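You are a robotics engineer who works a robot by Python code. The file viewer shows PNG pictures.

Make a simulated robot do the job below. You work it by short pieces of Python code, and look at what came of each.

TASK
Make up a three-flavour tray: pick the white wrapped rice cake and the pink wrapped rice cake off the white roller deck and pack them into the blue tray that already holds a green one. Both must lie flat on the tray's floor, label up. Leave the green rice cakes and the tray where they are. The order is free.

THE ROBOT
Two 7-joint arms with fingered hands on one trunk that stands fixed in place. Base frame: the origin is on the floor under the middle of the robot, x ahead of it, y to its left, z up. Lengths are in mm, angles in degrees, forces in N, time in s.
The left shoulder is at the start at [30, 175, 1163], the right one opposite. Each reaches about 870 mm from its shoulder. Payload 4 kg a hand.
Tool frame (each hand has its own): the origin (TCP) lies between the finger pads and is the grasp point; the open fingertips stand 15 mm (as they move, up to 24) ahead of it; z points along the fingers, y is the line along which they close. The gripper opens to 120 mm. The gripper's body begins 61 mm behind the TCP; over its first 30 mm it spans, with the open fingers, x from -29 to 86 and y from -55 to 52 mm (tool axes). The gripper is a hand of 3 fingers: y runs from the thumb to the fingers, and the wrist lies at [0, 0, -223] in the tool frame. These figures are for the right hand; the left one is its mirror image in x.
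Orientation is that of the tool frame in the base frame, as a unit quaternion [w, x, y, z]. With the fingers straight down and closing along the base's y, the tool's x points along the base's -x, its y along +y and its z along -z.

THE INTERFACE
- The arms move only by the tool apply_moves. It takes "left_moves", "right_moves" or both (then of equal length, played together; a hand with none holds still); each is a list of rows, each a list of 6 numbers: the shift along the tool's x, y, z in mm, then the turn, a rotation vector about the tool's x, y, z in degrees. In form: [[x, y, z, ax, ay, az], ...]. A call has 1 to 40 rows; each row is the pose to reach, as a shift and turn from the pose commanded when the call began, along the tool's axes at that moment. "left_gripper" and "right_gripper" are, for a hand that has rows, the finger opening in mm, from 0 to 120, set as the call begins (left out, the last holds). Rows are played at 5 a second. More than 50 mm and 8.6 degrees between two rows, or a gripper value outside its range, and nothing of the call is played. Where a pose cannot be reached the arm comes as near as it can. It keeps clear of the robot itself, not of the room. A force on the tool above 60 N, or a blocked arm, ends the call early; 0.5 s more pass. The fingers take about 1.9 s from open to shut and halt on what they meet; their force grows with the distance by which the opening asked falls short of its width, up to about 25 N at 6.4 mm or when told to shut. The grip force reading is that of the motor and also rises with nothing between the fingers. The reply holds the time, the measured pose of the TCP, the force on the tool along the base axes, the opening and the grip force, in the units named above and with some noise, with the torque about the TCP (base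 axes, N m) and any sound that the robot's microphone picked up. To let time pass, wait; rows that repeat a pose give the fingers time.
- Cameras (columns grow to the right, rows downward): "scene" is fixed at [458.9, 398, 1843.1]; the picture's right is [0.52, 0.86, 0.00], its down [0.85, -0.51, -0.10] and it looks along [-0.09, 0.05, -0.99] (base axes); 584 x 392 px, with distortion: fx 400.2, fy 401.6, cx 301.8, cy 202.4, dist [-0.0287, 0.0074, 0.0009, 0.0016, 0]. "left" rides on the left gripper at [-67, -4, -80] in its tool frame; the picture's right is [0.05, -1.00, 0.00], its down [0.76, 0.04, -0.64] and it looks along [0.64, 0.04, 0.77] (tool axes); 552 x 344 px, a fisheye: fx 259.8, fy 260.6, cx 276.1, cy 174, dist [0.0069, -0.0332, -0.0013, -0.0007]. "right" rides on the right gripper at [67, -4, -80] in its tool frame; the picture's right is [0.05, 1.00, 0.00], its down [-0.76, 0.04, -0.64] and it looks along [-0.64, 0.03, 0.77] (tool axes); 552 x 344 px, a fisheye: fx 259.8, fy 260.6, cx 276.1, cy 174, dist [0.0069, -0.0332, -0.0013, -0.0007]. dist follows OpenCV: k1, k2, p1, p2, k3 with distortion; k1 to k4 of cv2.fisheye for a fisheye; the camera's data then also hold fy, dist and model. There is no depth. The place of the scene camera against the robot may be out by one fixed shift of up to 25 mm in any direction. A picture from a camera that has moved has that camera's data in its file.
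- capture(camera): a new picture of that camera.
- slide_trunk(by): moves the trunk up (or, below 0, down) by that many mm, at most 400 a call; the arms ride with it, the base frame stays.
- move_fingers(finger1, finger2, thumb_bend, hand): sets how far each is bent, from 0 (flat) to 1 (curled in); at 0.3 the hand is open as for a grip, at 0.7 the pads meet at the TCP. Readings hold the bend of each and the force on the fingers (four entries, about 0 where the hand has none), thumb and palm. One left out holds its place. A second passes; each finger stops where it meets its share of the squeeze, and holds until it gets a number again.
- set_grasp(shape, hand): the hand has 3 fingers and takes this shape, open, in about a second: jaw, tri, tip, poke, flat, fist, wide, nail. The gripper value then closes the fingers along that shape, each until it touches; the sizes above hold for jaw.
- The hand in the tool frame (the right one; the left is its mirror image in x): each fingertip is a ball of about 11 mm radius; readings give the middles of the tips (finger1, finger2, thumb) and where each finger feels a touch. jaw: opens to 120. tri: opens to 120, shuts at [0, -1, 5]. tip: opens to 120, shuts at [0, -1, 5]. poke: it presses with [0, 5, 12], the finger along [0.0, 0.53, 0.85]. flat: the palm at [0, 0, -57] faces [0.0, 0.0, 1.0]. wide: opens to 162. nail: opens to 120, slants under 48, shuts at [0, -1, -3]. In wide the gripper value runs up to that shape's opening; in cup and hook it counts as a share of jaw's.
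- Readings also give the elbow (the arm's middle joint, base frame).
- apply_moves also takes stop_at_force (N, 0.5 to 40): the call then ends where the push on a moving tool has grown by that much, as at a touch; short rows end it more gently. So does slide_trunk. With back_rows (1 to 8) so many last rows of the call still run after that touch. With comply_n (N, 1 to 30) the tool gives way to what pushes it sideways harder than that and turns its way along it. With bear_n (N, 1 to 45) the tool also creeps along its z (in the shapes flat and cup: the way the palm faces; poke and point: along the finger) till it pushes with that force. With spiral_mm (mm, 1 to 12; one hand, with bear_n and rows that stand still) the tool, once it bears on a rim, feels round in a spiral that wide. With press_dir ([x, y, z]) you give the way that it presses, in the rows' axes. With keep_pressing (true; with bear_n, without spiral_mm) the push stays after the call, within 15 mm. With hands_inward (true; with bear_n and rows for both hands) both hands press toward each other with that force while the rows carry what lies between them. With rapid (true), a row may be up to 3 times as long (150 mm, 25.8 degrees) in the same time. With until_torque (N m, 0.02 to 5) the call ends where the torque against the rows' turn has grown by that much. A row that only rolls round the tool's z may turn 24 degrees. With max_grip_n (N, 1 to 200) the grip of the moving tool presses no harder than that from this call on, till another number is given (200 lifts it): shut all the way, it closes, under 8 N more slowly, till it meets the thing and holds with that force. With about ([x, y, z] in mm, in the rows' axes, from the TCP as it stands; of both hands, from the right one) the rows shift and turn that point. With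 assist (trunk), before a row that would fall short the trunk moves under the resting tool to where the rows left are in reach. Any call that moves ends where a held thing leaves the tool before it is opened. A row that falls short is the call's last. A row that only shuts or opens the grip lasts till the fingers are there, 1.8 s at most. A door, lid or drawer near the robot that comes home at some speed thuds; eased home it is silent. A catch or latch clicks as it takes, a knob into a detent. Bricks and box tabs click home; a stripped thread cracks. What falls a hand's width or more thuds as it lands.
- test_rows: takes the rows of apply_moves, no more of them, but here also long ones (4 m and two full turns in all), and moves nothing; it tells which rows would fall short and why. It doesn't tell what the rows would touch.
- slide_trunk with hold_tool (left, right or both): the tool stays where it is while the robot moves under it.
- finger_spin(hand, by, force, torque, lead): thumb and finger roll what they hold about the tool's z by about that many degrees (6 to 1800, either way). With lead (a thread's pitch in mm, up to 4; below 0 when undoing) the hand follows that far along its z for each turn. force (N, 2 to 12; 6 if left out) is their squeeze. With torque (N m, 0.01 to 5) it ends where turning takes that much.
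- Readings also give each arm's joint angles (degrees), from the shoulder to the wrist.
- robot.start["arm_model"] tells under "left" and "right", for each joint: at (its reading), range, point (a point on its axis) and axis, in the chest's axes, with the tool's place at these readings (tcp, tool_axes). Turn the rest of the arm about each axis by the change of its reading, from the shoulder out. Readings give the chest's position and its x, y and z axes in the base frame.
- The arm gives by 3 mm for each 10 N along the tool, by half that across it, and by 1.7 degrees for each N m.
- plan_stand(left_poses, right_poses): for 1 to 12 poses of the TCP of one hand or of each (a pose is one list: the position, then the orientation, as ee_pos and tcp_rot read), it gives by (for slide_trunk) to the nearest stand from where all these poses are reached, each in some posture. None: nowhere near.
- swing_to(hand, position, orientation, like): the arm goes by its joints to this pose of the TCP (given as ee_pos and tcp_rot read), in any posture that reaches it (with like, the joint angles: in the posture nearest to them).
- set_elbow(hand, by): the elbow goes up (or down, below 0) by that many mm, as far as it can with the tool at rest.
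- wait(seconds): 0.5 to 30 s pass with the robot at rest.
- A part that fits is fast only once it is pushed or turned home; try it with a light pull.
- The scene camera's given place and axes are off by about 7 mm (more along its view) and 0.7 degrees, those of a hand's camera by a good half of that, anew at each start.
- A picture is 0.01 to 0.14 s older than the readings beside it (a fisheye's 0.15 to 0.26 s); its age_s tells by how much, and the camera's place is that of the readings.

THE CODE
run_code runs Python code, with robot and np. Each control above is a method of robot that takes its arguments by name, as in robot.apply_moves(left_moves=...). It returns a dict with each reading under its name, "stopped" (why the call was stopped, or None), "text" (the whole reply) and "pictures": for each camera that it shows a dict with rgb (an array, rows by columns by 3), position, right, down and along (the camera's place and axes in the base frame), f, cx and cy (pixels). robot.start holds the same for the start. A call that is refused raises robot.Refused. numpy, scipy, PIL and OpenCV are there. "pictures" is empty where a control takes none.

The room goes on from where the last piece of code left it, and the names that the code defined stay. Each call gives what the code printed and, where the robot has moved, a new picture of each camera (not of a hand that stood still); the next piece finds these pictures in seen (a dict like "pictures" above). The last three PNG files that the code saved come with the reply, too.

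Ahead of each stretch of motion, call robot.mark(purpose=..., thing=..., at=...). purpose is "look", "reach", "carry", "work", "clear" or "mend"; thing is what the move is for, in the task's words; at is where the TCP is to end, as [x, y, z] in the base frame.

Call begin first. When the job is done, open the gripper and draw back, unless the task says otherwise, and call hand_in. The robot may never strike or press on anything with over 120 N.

Request:
begin()

```text
The code runs in /workdir/runs/start0.
time_s: 0.0
left_ee_pos: [152.9, 542.0, 1101.9]
left_tcp_rot: [0.001, 0.0, 1.0, 0.0]
left_contact_force: [-0.2, 0.0, 0.2]
left_moment: [0.03, -0.02, 0.01]
left_grip_width: 119.7
left_gripper_force: 0.0
left_shape: jaw
left_bend: [0.3, 0.3, 0.3]
left_finger forces: [0.1, 0.0, 0.1, 0.0, 0.1, 0.0]
left_fingertips: [[-14.8, 70.8, 4.5], [15.2, 71.1, 5.3], [-0.3, -73.0, 3.7]]
left_joint angles: [44.6, -4.7, -21.1, 111.8, -11.9, 54.7, 29.4]
left_elbow: [24.9, 306.5, 1471.9]
right_ee_pos: [443.5, 60.9, 1117.5]
right_tcp_rot: [0.0, -0.001, 1.0, -0.001]
right_contact_force: [-0.3, -0.6, 0.2]
right_moment: [0.0, -0.02, -0.07]
right_grip_width: 120.0
right_gripper_force: 0.1
right_shape: jaw
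right_bend: [0.3, 0.3, 0.3]
right_finger forces: [0.1, 0.0, 0.0, 0.0, 0.0, 0.0]
right_fingertips: [[14.7, 70.2, 5.2], [-14.9, 69.6, 5.3], [0.0, -71.7, 2.5]]
right_joint angles: [-30.9, 37.8, 4.9, 89.0, -21.1, 66.8, -44.2]
right_elbow: [227.5, -142.9, 1431.5]
trunk travel left (down, up): [-225.0, 315.0]
chest position: [-0.3, -0.2, 1163.4]
chest axes: [[1.0, -0.0004, -0.0002], [0.0004, 1.0, -0.0001], [0.0003, 0.0001, 1.0]]
at 0 s; pictures: scene, right, left
```

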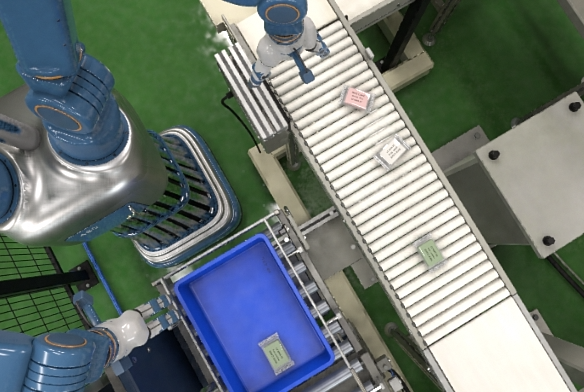

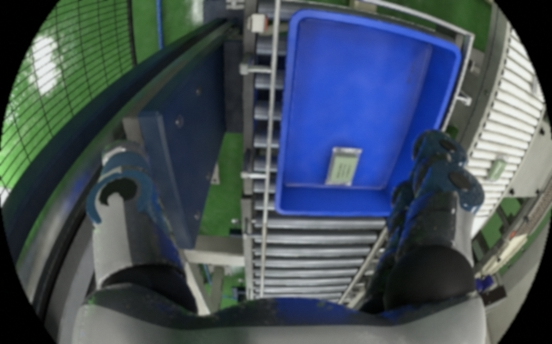

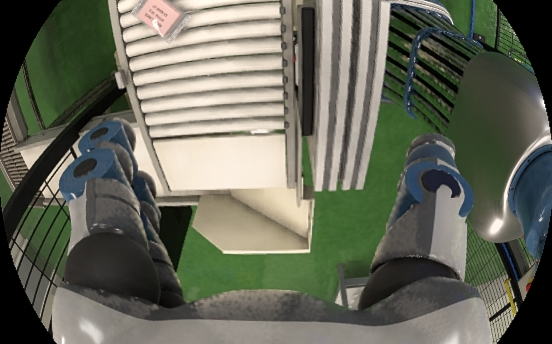

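```python
import cv2, json
from PIL import Image
S=robot.start
print(S.keys())
for k,p in S['pictures'].items():
    print(k,{a:(b if a!='rgb' else b.shape) for a,b in p.items()})
    Image.fromarray(p['rgb']).resize((p['rgb'].shape[1]*3,p['rgb'].shape[0]*3),Image.BICUBIC).save(f'{k}0.png')
print(S['arm_model'])
```

```text
dict_keys(['stopped', 'text', 'time_s', 'left_ee_pos', 'left_tcp_rot', 'left_contact_force', 'left_moment', 'left_grip_width', 'left_gripper_force', 'left_shape', 'left_bend', 'left_finger forces', 'left_fingertips', 'left_joint angles', 'left_elbow', 'right_ee_pos', 'right_tcp_rot', 'right_contact_force', 'right_moment', 'right_grip_width', 'right_gripper_force', 'right_shape', 'right_bend', 'right_finger forces', 'right_fingertips', 'right_joint angles', 'right_elbow', 'trunk travel left (down, up)', 'chest position', 'chest axes', 'pictures', 'arm_model'])
scene {'position': array([ 458.9,  398. , 1843.1]), 'right': array([0.5174, 0.8557, 0.    ]), 'down': array([ 0.8515, -0.5148, -0.0995]), 'along': array([-0.0852,  0.0515, -0.995 ]), 'f': 400.2, 'cx': 301.8, 'cy': 202.4, 'fy': 401.6, 'dist': array([-0.0287,  0.0074,  0.0009,  0.0016,  0.    ]), 'model': 'radial', 'age_s': 0.058, 'rgb': (392, 584, 3)}
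right {'position': array([ 375.8,   56.7, 1198.7]), 'right': array([-0.053 ,  0.9986,  0.0014]), 'down': array([0.7627, 0.0396, 0.6456]), 'along': array([ 0.6446,  0.0353, -0.7638]), 'f': 259.8, 'cx': 276.1, 'cy': 174.0, 'fy': 260.6, 'dist': array([ 0.0069, -0.0332, -0.0013, -0.0007]), 'model': 'fisheye', 'age_s': 0.198, 'rgb': (344, 552, 3)}
left {'position': array([ 220. ,  539.5, 1182.8]), 'right': array([-5.460e-02, -9.985e-01,  9.000e-04]), 'down': array([-0.7639,  0.0423,  0.6439]), 'along': array([-0.643 ,  0.0345, -0.7651]), 'f': 259.8, 'cx': 276.1, 'cy': 174.0, 'fy': 260.6, 'dist': array([ 0.0069, -0.0332, -0.0013, -0.0007]), 'model': 'fisheye', 'age_s': 0.167, 'rgb': (344, 552, 3)}
{'left': {'at': [44.64, -4.67, -21.12, 111.8, -11.92, 54.67, 29.41], 'range': [[-129.0, 129.0], [-84.0, 118.0], [-147.0, 147.0], [2.0, 147.0], [-164.0, 164.0], [-115.0, 115.0], [-172.0, 172.0]], 'point': [[29.7, 120.1, -150.1], [29.7, 174.9, 0.2], [23.9, 203.7, 95.6], [25.1, 302.5, 309.7], [68.0, 393.7, 281.6], [151.7, 542.2, 160.8], [151.7, 542.2, 90.8]], 'axis': [[-0.0002, 0.3428, 0.9394], [-0.7026, 0.6684, -0.2441], [0.0581, -0.288, -0.9559], [-0.911, 0.3764, -0.1688], [-0.4008, -0.7106, 0.5783], [-0.8711, 0.4911, -0.0002], [-0.0003, 0.0, 1.0]], 'slides': [False, False, False, False, False, False, False], 'tcp': [151.8, 542.2, -61.8], 'tool_axes': [[-1.0, 0.0, -0.0003], [0.0, 1.0, 0.0], [0.0003, 0.0, -1.0]]}, 'right': {'at': [-30.9, 37.81, 4.91, 88.97, -21.08, 66.76, -44.2], 'range': [[-129.0, 129.0], [-84.0, 118.0], [-147.0, 147.0], [2.0, 147.0], [-164.0, 164.0], [-115.0, 115.0], [-172.0, 172.0]], 'point': [[29.7, -120.2, -150.1], [29.7, -175.1, 0.2], [82.2, -172.6, 85.1], [227.4, -143.1, 268.4], [309.0, -77.9, 260.5], [442.8, 59.7, 178.1], [442.8, 59.7, 108.1]], 'axis': [[0.0002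, 0.343, -0.9394], [-0.5137, 0.806, 0.2942], [0.5258, 0.0248, 0.8502], [-0.5699, 0.7524, 0.3305], [0.6409, 0.6586, -0.3944], [-0.7167, 0.6974, -0.0001], [0.0002, 0.0002, -1.0]], 'slides': [False, False, False, False, False, False, False], 'tcp': [442.9, 59.7, -44.5], 'tool_axes': [[-1.0, 0.0003, -0.0002], [0.0003, 1.0, 0.0002], [0.0002, 0.0002, -1.0]]}}
at 0 s; pictures: scene0.png, right0.png, left0.png
```

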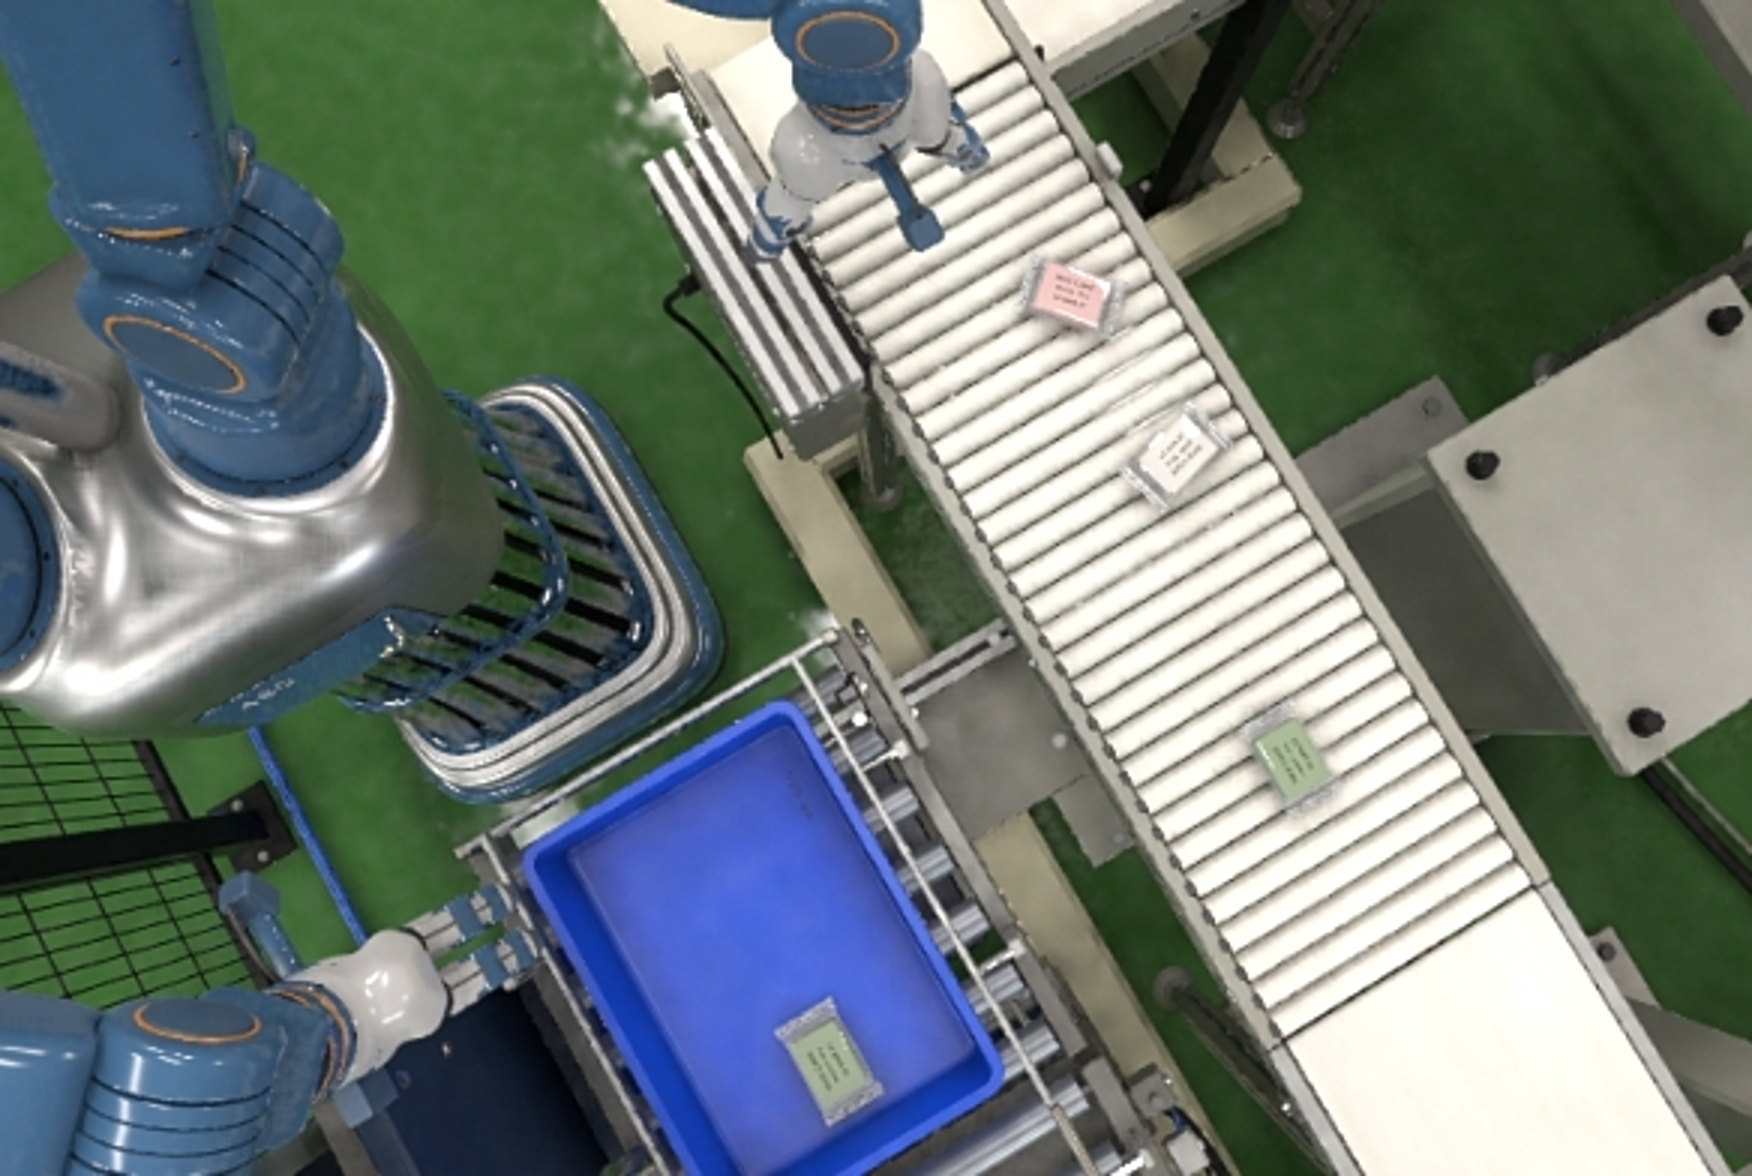

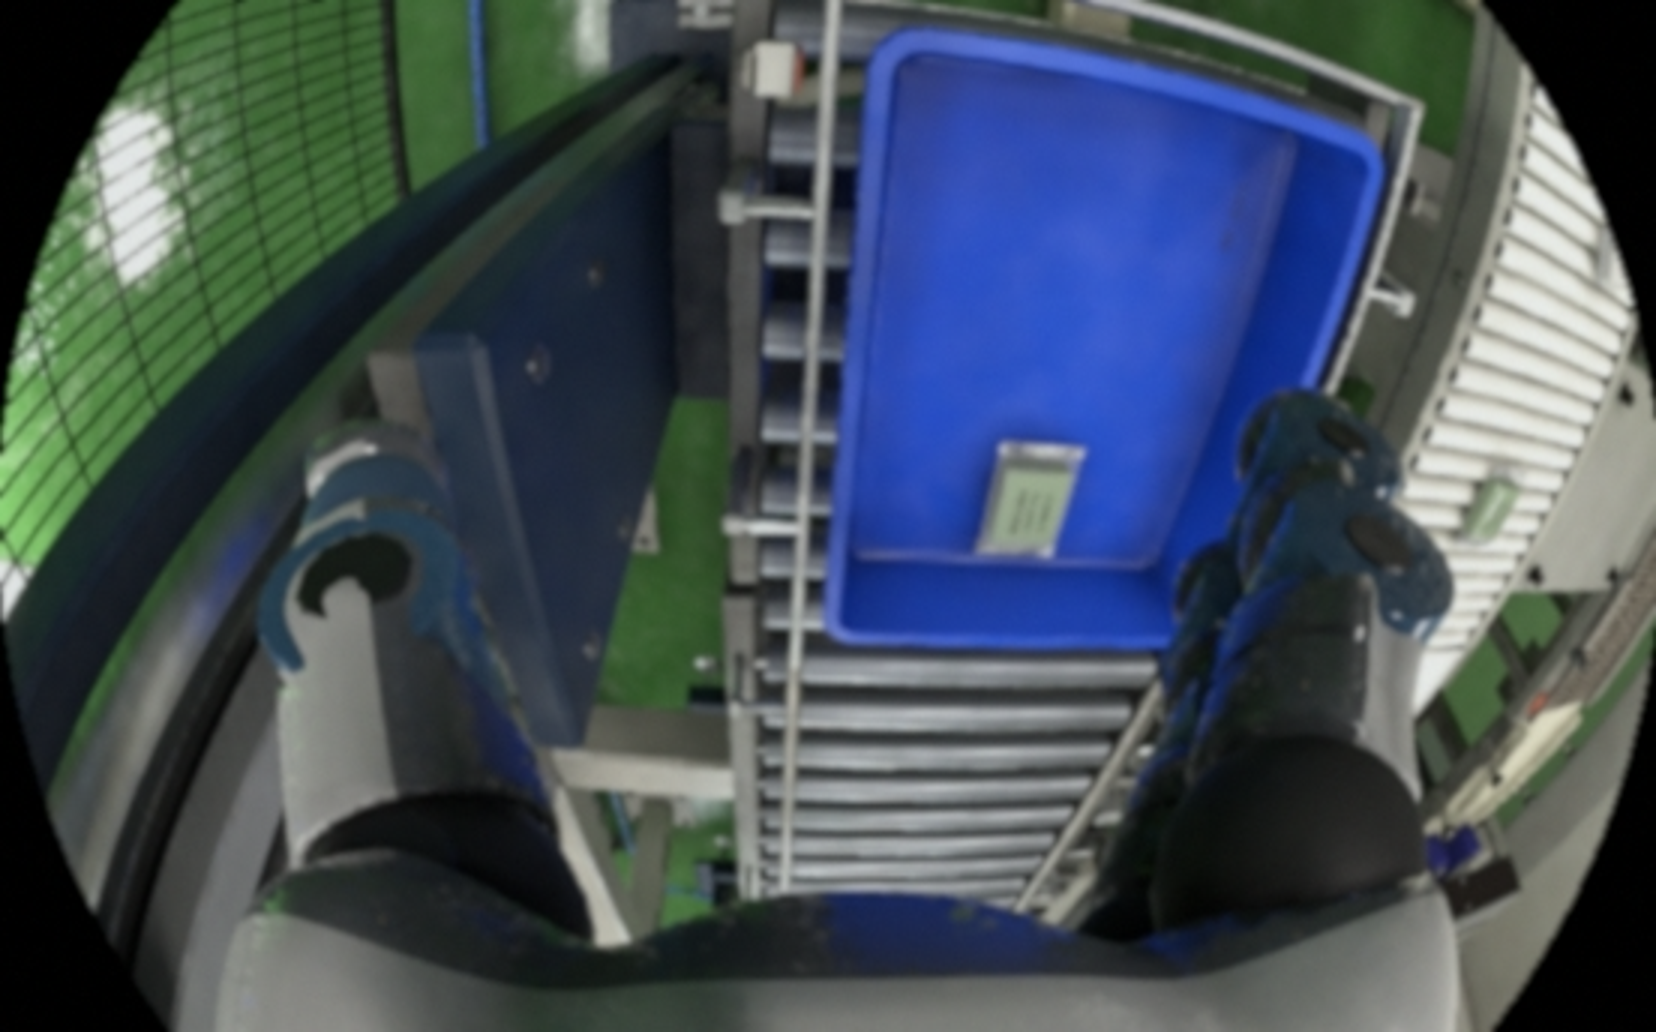

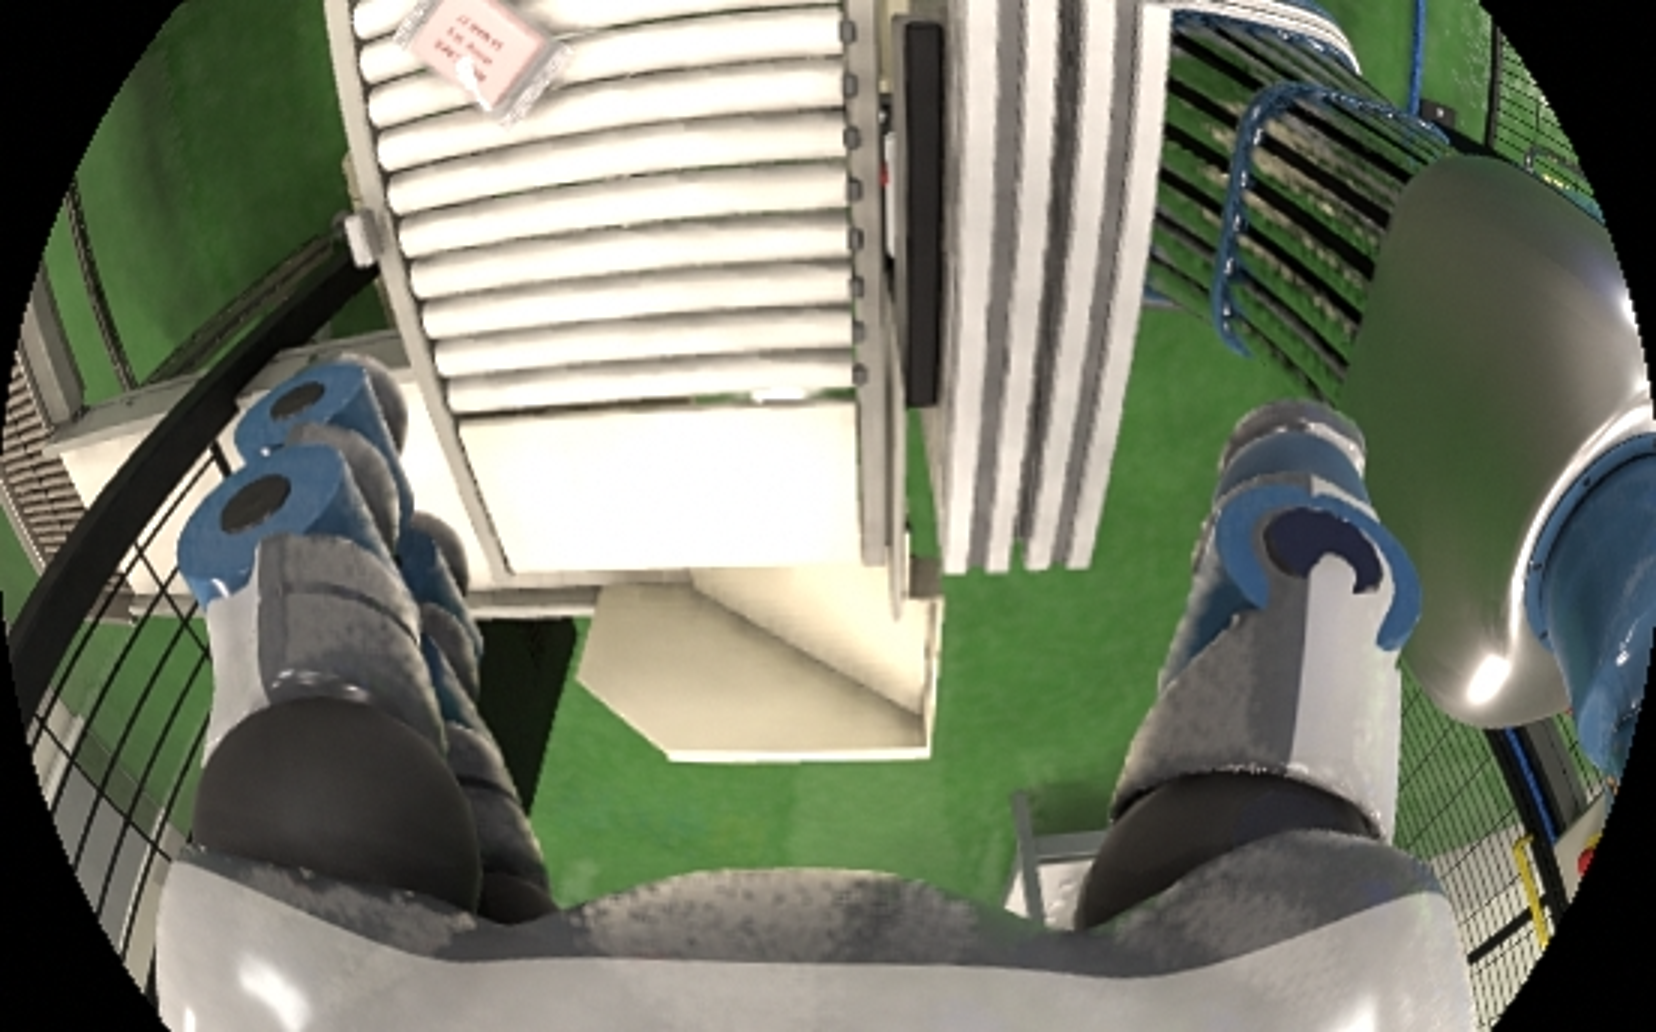

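```python
def ray(p,u,v):
    K=np.array([[p['f'],0,p['cx']],[0,p['fy'],p['cy']],[0,0,1.]])
    pt=np.array([[[u,v]]],float)
    if p['model']=='fisheye': n=cv2.fisheye.undistortPoints(pt,K,np.array(p['dist'],float))[0,0]
    else: n=cv2.undistortPoints(pt,K,np.array(p['dist'],float))[0,0]
    d=n[0]*np.array(p['right'])+n[1]*np.array(p['down'])+np.array(p['along'])
    return np.array(p['position'],float),d/np.linalg.norm(d)
def proj(p,X):
    X=np.atleast_2d(X)-np.array(p['position'])
    c=np.stack([X@p['right'],X@p['down'],X@p['along']],1).astype(float)
    K=np.array([[p['f'],0,p['cx']],[0,p['fy'],p['cy']],[0,0,1.]])
    if p['model']=='fisheye':
        r=np.hypot(c[:,0],c[:,1]);th=np.arctan2(r,c[:,2]);k=p['dist']
        td=th*(1+k[0]*th**2+k[1]*th**4+k[2]*th**6+k[3]*th**8)
        return np.stack([p['f']*td*c[:,0]/r+p['cx'],p['fy']*td*c[:,1]/r+p['cy']],1)
    return cv2.projectPoints(c[:,None,:],np.zeros(3),np.zeros(3),K,np.array(p['dist'],float))[0][:,0]
def onz(p,u,v,z):
    o,d=ray(p,u,v);return o+d*(z-o[2])/d[2]
def tri(*rs):
    A=np.zeros((3,3));b=np.zeros(3)
    for o,d in rs:
        M=np.eye(3)-np.outer(d,d);A+=M;b+=M@o
    X=np.linalg.solve(A,b)
    return X,[round(float(np.linalg.norm(np.cross(X-o,d))),1) for o,d in rs]
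def crop(p,u0,v0,u1,v1,s,name,grid=10,pts=None):
    im=p['rgb'][v0:v1,u0:u1]
    im=cv2.resize(im,None,fx=s,fy=s,interpolation=cv2.INTER_CUBIC).copy()
    for u in range((u0//grid+1)*grid,u1,grid):
        x=int((u-u0+.5)*s);cv2.line(im,(x,0),(x,8),(255,0,0),1);cv2.putText(im,str(u),(x-12,20),0,0.4,(255,0,0),1)
    for v in range((v0//grid+1)*grid,v1,grid):
        y=int((v-v0+.5)*s);cv2.line(im,(0,y),(8,y),(255,0,0),1);cv2.putText(im,str(v),(10,y+4),0,0.4,(255,0,0),1)
    if pts is not None:
        for q in pts: cv2.circle(im,(int((q[0]-u0+.5)*s),int((q[1]-v0+.5)*s)),3,(0,200,255),-1)
    Image.fromarray(im).save(name)
P0=S['pictures']
np.set_printoptions(precision=1,suppress=True)
crop(P0['scene'],325,70,425,180,10,'a.png')
crop(P0['left'],110,0,220,70,10,'b.png')
t=lambda u,v:((u+.5)/3-.5,(v+.5)/3-.5)
def T(*a): 
    return tri(*[ray(P0[c],*t(u,v)) for c,u,v in a])
print('pink',T(('scene',1072,295),('left',482,47)))
print('green tray',T(('scene',829,1062),('right',1032,507)))
print('green deck',T(('scene',1293,761),('right',1492,510)))
print('tray corner near left',T(('scene',785,703),('right',1375,145)))
print('tray corner near right',T(('scene',526,858),('right',885,35)))
print('deck end',T(('scene',1020,60),('left',455,415)))
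```

```text
pink (array([208.3, 719.8, 795.4]), [7.5, 7.5])
green tray (array([660.6, 200.5, 833.5]), [4.5, 4.5])
green deck (array([658.4, 666.5, 804.6]), [4.2, 4.2])
tray corner near left (array([395.2, 324. , 871.4]), [4.7, 4.7])
tray corner near right (array([394.2,  82.2, 871.7]), [5.2, 5.2])
deck end (array([-42.1, 830.4, 728.6]), [0.6, 0.6])
at 0 s; pictures: a.png, b.png
```

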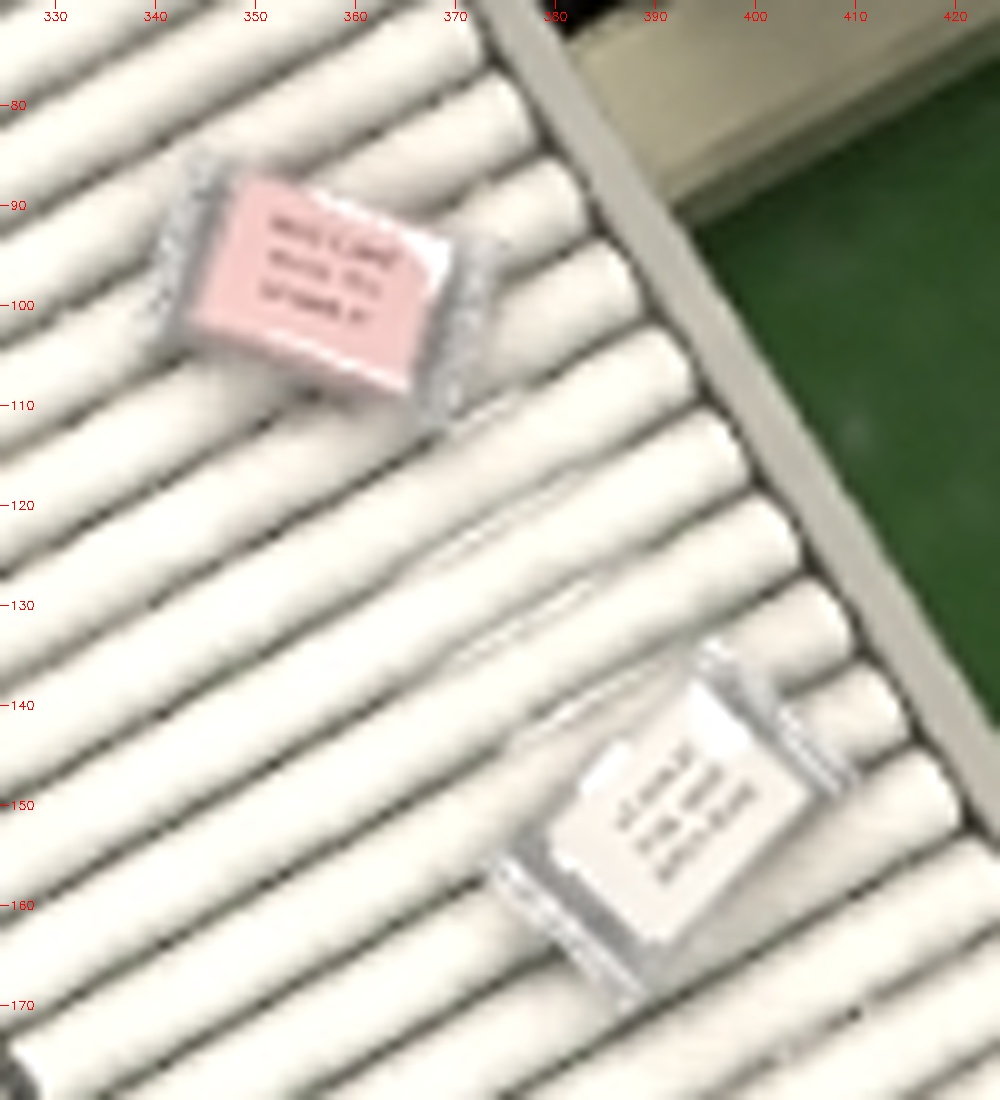

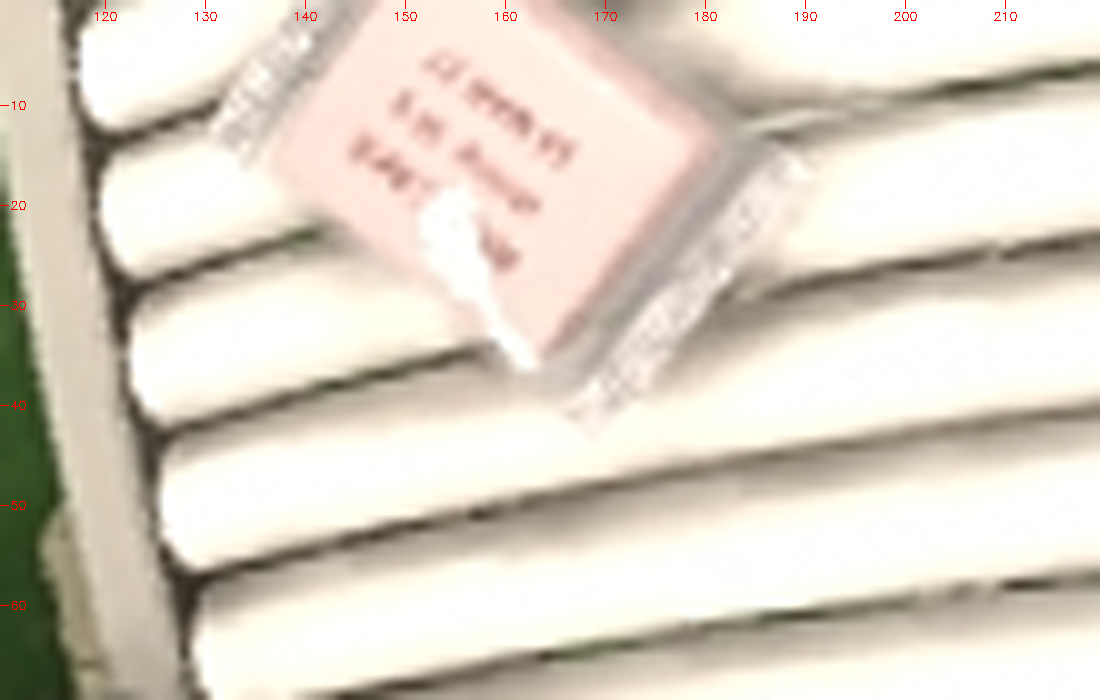

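```python
from scipy.spatial.transform import Rotation as Rot
def R_of(q): return Rot.from_quat([q[1],q[2],q[3],q[0]]).as_matrix()
def q_of(R):
    q=Rot.from_matrix(R).as_quat();return [q[3],q[0],q[1],q[2]]
def avgcap(c,n=6):
    ps=[robot.capture(camera=c) for _ in range(n)]
    ps=[x['pictures'][c] for x in ps]
    p=dict(ps[-1]);p['rgb']=np.mean([x['rgb'] for x in ps],0).round().astype(np.uint8)
    for k in ['position','right','down','along']: p[k]=np.mean([x[k] for x in ps],0)
    return p
A0={c:avgcap(c) for c in ['scene','left','right']}
tips={}
for h in ['left','right']:
    R=R_of(S[h+'_tcp_rot']);tips[h]=np.array(S[h+'_ee_pos'])+np.array(S[h+'_fingertips'])@R.T
    print(tips[h],A0[h]['position'])
pl=proj(A0['scene'],np.vstack([tips['left'],A0['left']['position']]));pr=proj(A0['scene'],np.vstack([tips['right'],A0['right']['position']]))
print(pl,pr)
crop(A0['scene'],235,0,345,100,10,'a.png',pts=pl)
crop(A0['scene'],60,275,195,385,9,'b.png',pts=pr)
crop(A0['scene'],150,200,360,392,6,'c.png')
```

```text
[[ 167.7  612.8 1097.4]
 [ 137.7  613.1 1096.6]
 [ 153.2  469.  1098.2]] [ 220.   539.5 1182.8]
[[ 428.7  131.1 1112.2]
 [ 458.3  130.5 1112.1]
 [ 443.6  -10.8 1115.1]] [ 375.8   56.7 1198.7]
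[[318.9  56.3]
 [311.   43.9]
 [251.5  86.8]
 [300.4  79.3]] [[166.3 305.3]
 [174.1 319.9]
 [101.2 354.6]
 [ 91.6 309.1]]
at 0 s; pictures: a.png, b.png, c.png
```

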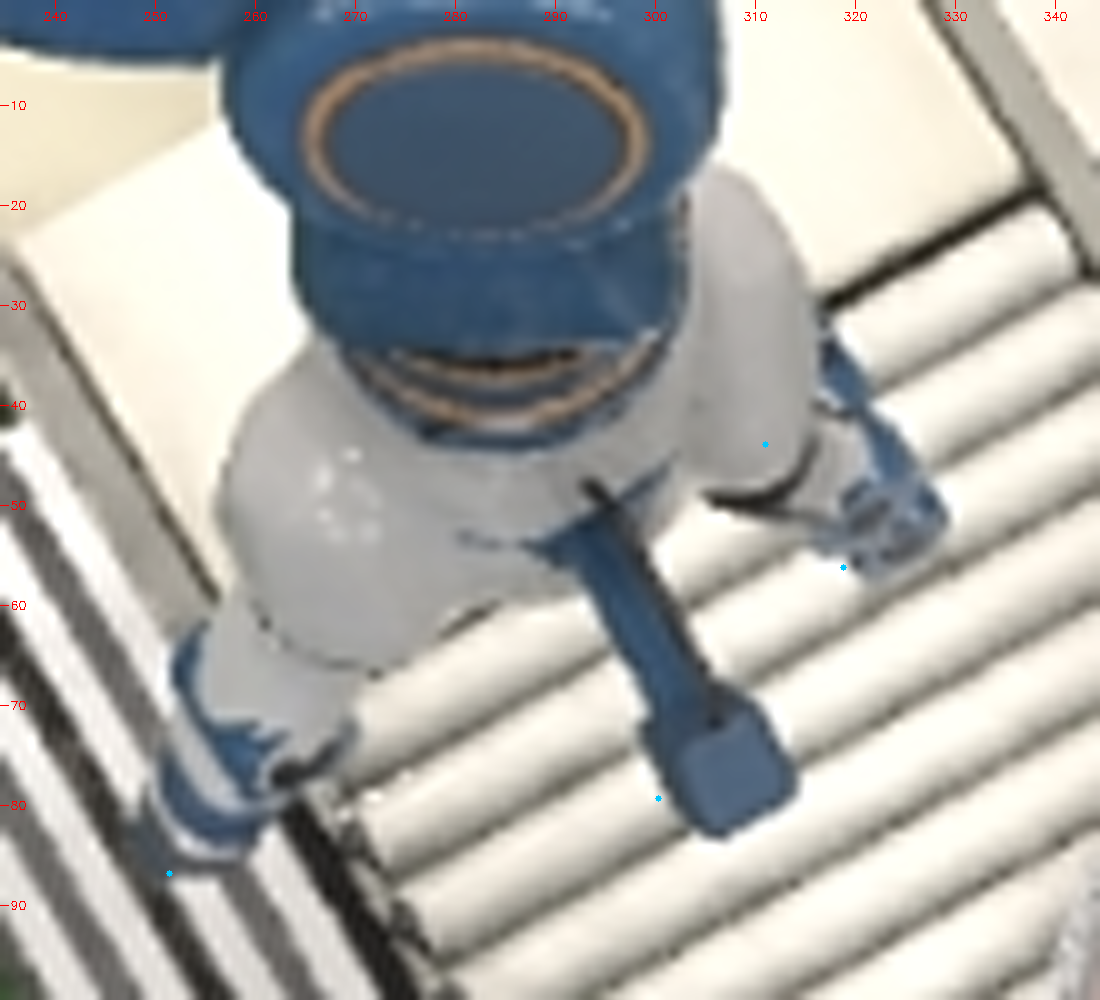

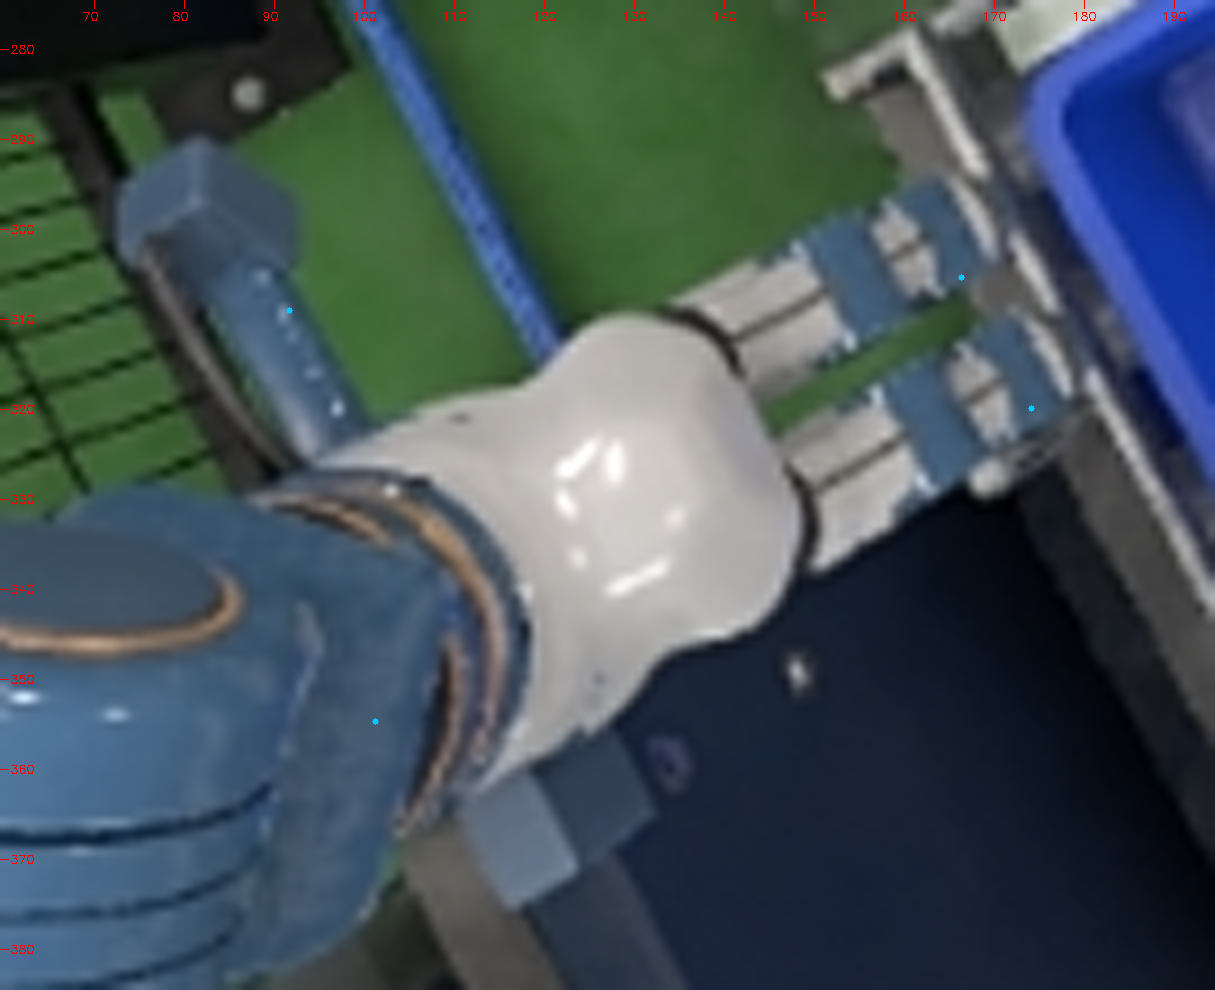

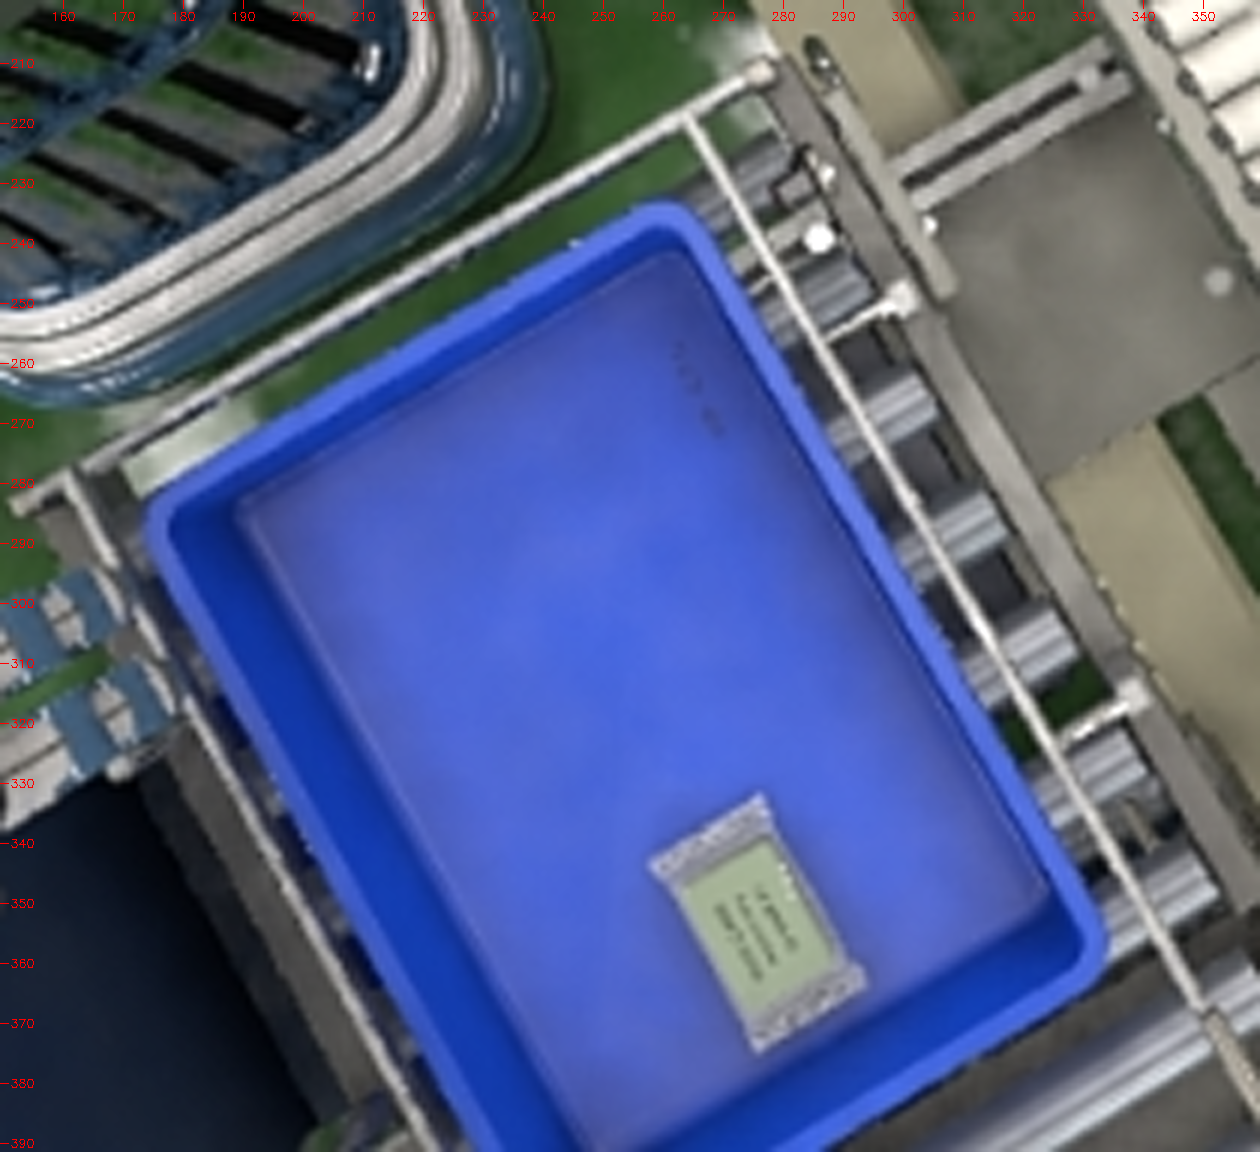

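```python
crop(A0['right'],230,0,490,230,5,'a.png')
crop(A0['right'],450,60,552,230,7,'b.png')
crop(A0['scene'],380,200,530,360,7,'c.png')
```

```text
at 0 s; pictures: a.png, b.png, c.png
```

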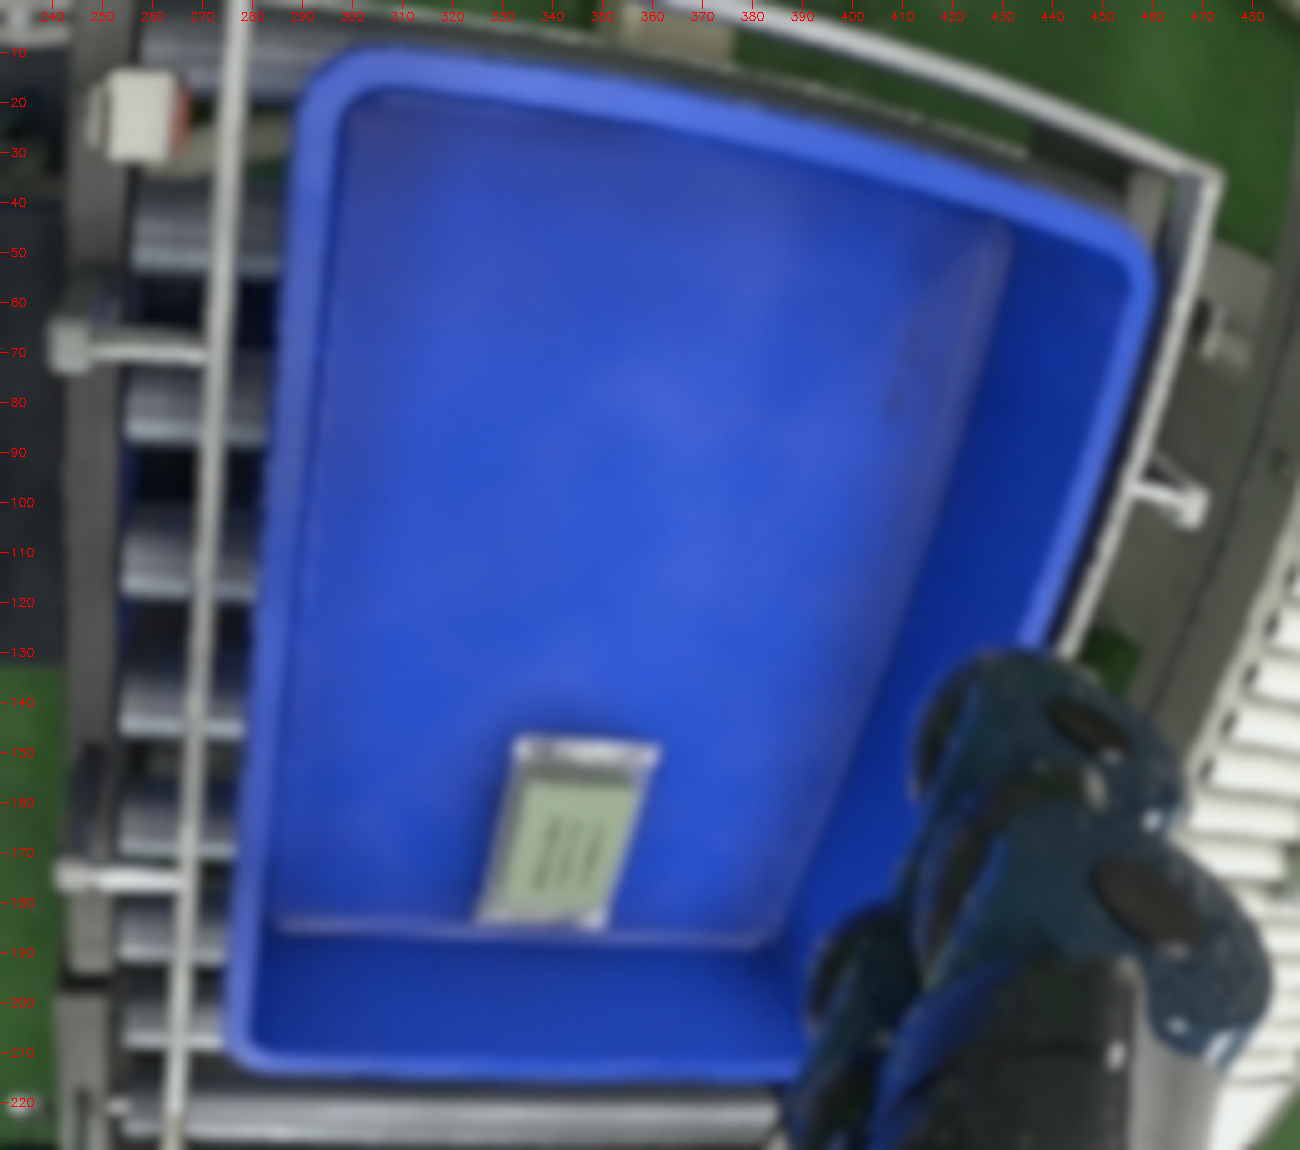

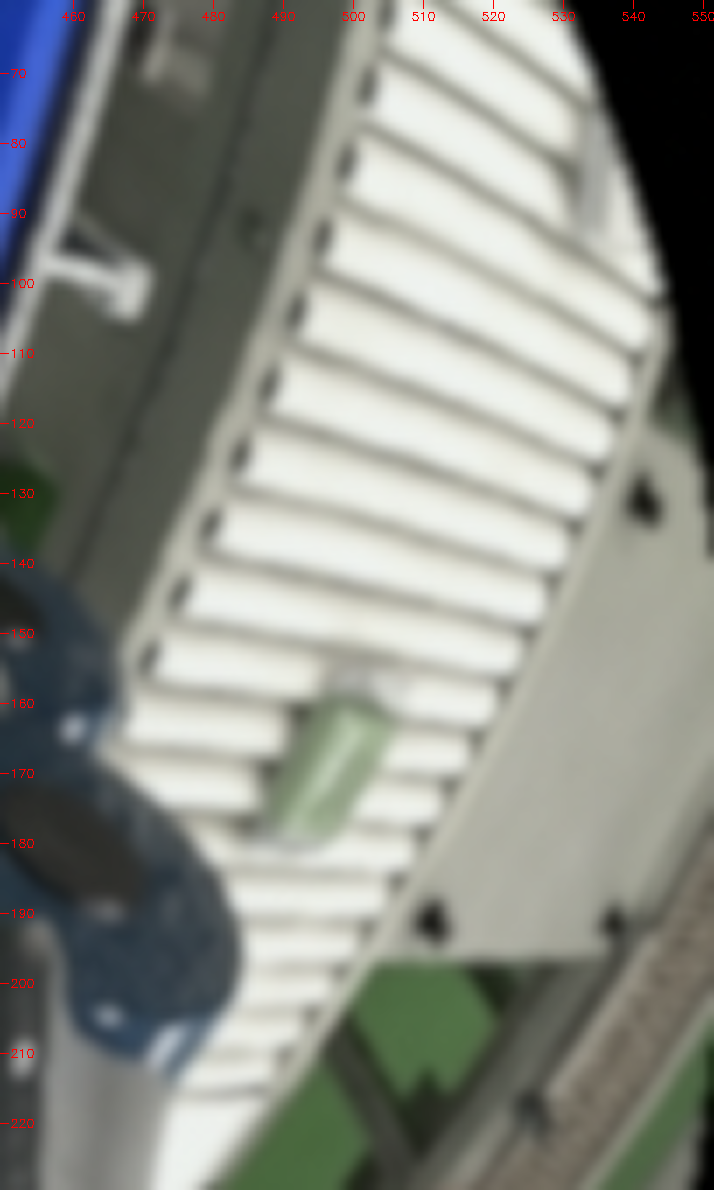

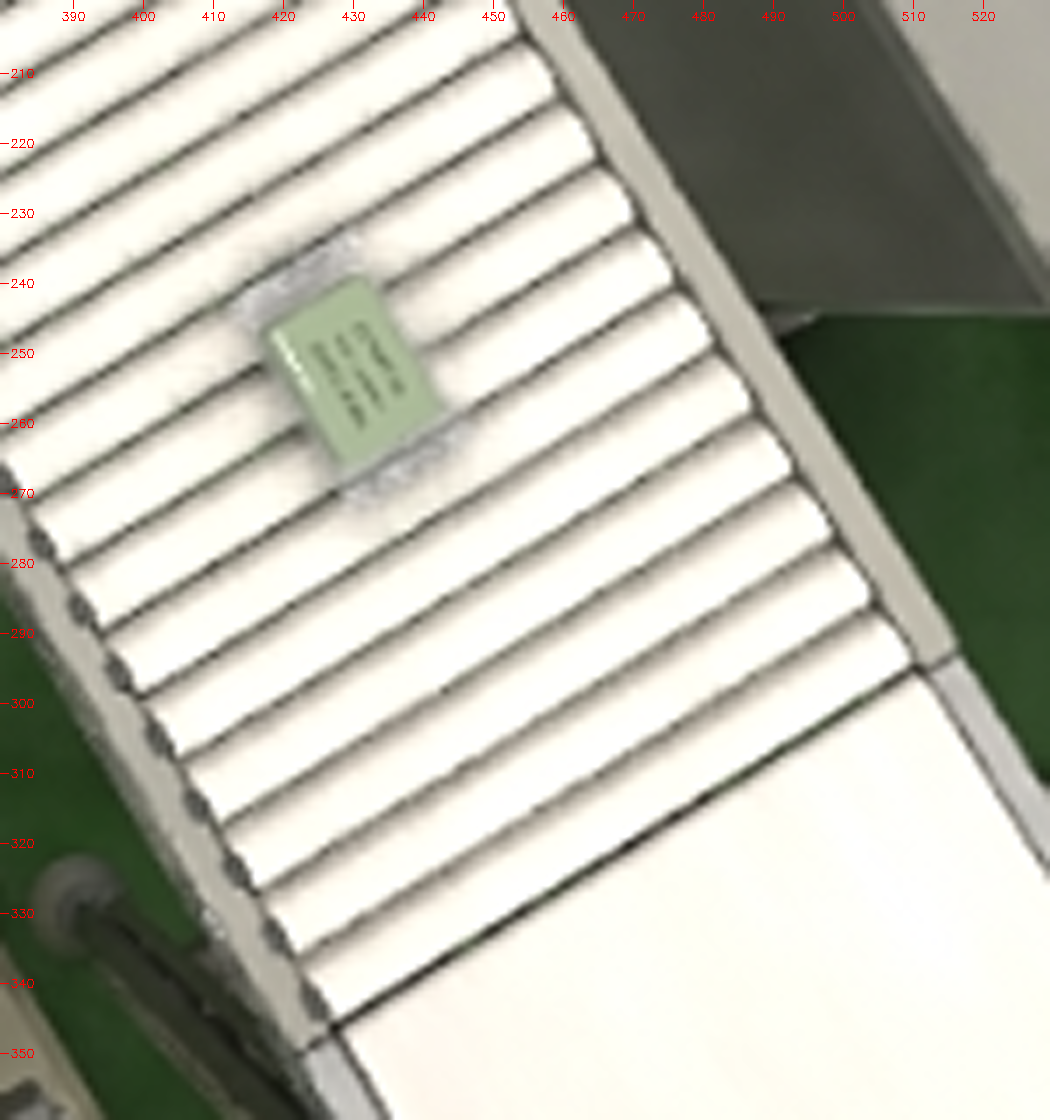

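```python
from scipy.optimize import least_squares
def adj(p,dt,dr):
    q=dict(p);R=Rot.from_rotvec(np.radians(dr)).as_matrix()
    q['position']=np.array(p['position'])+dt
    for k in['right','down','along']:q[k]=R@np.array(p[k])
    return q
C={'g1':{'scene':(257.7,343.3),'right':(332.5,147)},'g2':{'scene':(276.3,331.8),'right':(361.5,149)},
'g3':{'scene':(294,363),'right':(350,185)},'g4':{'scene':(275.7,375),'right':(325,184)},
'rail':{'scene':(264,219),'right':(472.5,35.5)},'brk':{'scene':(288,256.5),'right':(456,97)},
'floorFL':{'scene':(324,349.5),'right':(384,188)},'rimNL':{'scene':(262,235.5),'right':(457.5,50)},'rimNR':{'scene':(176.5,284.5),'right':(298,15.5)},
'gdeck':{'scene':(430,253.3),'right':(498.5,169)},'deckend':{'scene':(511,295),'right':(487,215.5)},
'b1':{'scene':(493.5,154.5),'right':(541.5,131)},'b2':{'scene':(548,240.3),'right':(511,191)},
'p1':{'scene':(348.5,86.5),'left':(163,35.5)},'p2':{'scene':(343.3,101),'left':(180,13)},'p3':{'scene':(369.5,93.5),'left':(137,16)},
'de':{'scene':(338.5,18.5),'left':(152,139)},'sens':{'scene':(369.5,52.5),'left':(119,79)}}
known=[(tips['left'][0],(322.5,53)),(tips['left'][2],(254.5,83.5)),(tips['right'][0],(165.5,301.5)),(tips['right'][1],(173.5,316.5))]
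names=list(C)
X0=np.array([tri(*[ray(A0[c],*uv) for c,uv in C[n].items()])[0] for n in names])
def cams(x): return {c:adj(A0[c],x[6*i:6*i+3],x[6*i+3:6*i+6]) for i,c in enumerate(['scene','left','right'])}
def res(x):
    cs=cams(x);X=x[18:].reshape(-1,3);r=[]
    for n,Xi in zip(names,X):
        for c,uv in C[n].items(): r+=list((proj(cs[c],Xi)[0]-uv)/1.0)
    for Xi,uv in known: r+=list((proj(cs['scene'],Xi)[0]-uv)/2)
    r+=list(x[0:3]/12)+list(x[3:6]/.5)+list(x[6:9]/2.5)+list(x[9:12]/.3)+list(x[12:15]/2.5)+list(x[15:18]/.3)
    i=names.index
    r+=[(X[i(a),2]-X[i('gdeck'),2])/4 for a in['p1','p2','p3']]+[(X[i('de'),2]-X[i('deckend'),2])/4]
    return np.array(r)
sol=least_squares(res,np.r_[np.zeros(18),X0.ravel()],loss='soft_l1')
print(np.round(sol.x[:18].reshape(3,6),2),sol.cost)
for n,a,b in zip(names,sol.x[18:].reshape(-1,3),X0):print(n,a,b)
CS=cams(sol.x)
```

```text
[[-2.  -1.1 -4.3 -0.3 -0.5  0.5]
 [-1.7  0.7  0.3  0.1  0.1 -0. ]
 [-0.9  0.7  0.1  0.1  0.1  0.1]] 5.198047613295616
g1 [622.2 171.5 825.1] [617.9 172.6 827.2]
g2 [621.3 225.7 827.1] [618.  226.8 827.3]
g3 [708.4 224.8 827.1] [704.1 225.4 828.8]
g4 [709.4 172.4 826.4] [704.1 172.9 829.6]
rail [369.2 342.8 878.5] [366.5 348.4 871.1]
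brk [476.3 346.8 874.1] [474.7 350.7 869.3]
floorFL [718.4 305.4 823.2] [715.5 306.1 823.2]
rimNL [401.2 318.8 878.4] [398.8 323.6 871.7]
rimNR [401.3  85.3 882.3] [396.4  87.2 876.8]
gdeck [653.6 659.  814.3] [654.7 664.8 809. ]
deckend [855.6 786.1 797.6] [857.7 789.9 794.5]
b1 [531.1 984.5 726.7] [533.7 998.8 716.6]
b2 [812.7 985.9 722.9] [817.4 994.2 716.3]
p1 [177.3 706.7 814.7] [176.  710.9 817. ]
p2 [205.4 674.5 815.3] [207.2 670.1 843.1]
p3 [219.6 744.7 813.7] [218.  753.  806.4]
de [ -8.3 788.1 797.4] [-46.8 830.4 726.8]
sens [124.8 803.7 815.4] [114.3 826.9 784.2]
at 0 s; pictures: none, as the robot has not moved
```

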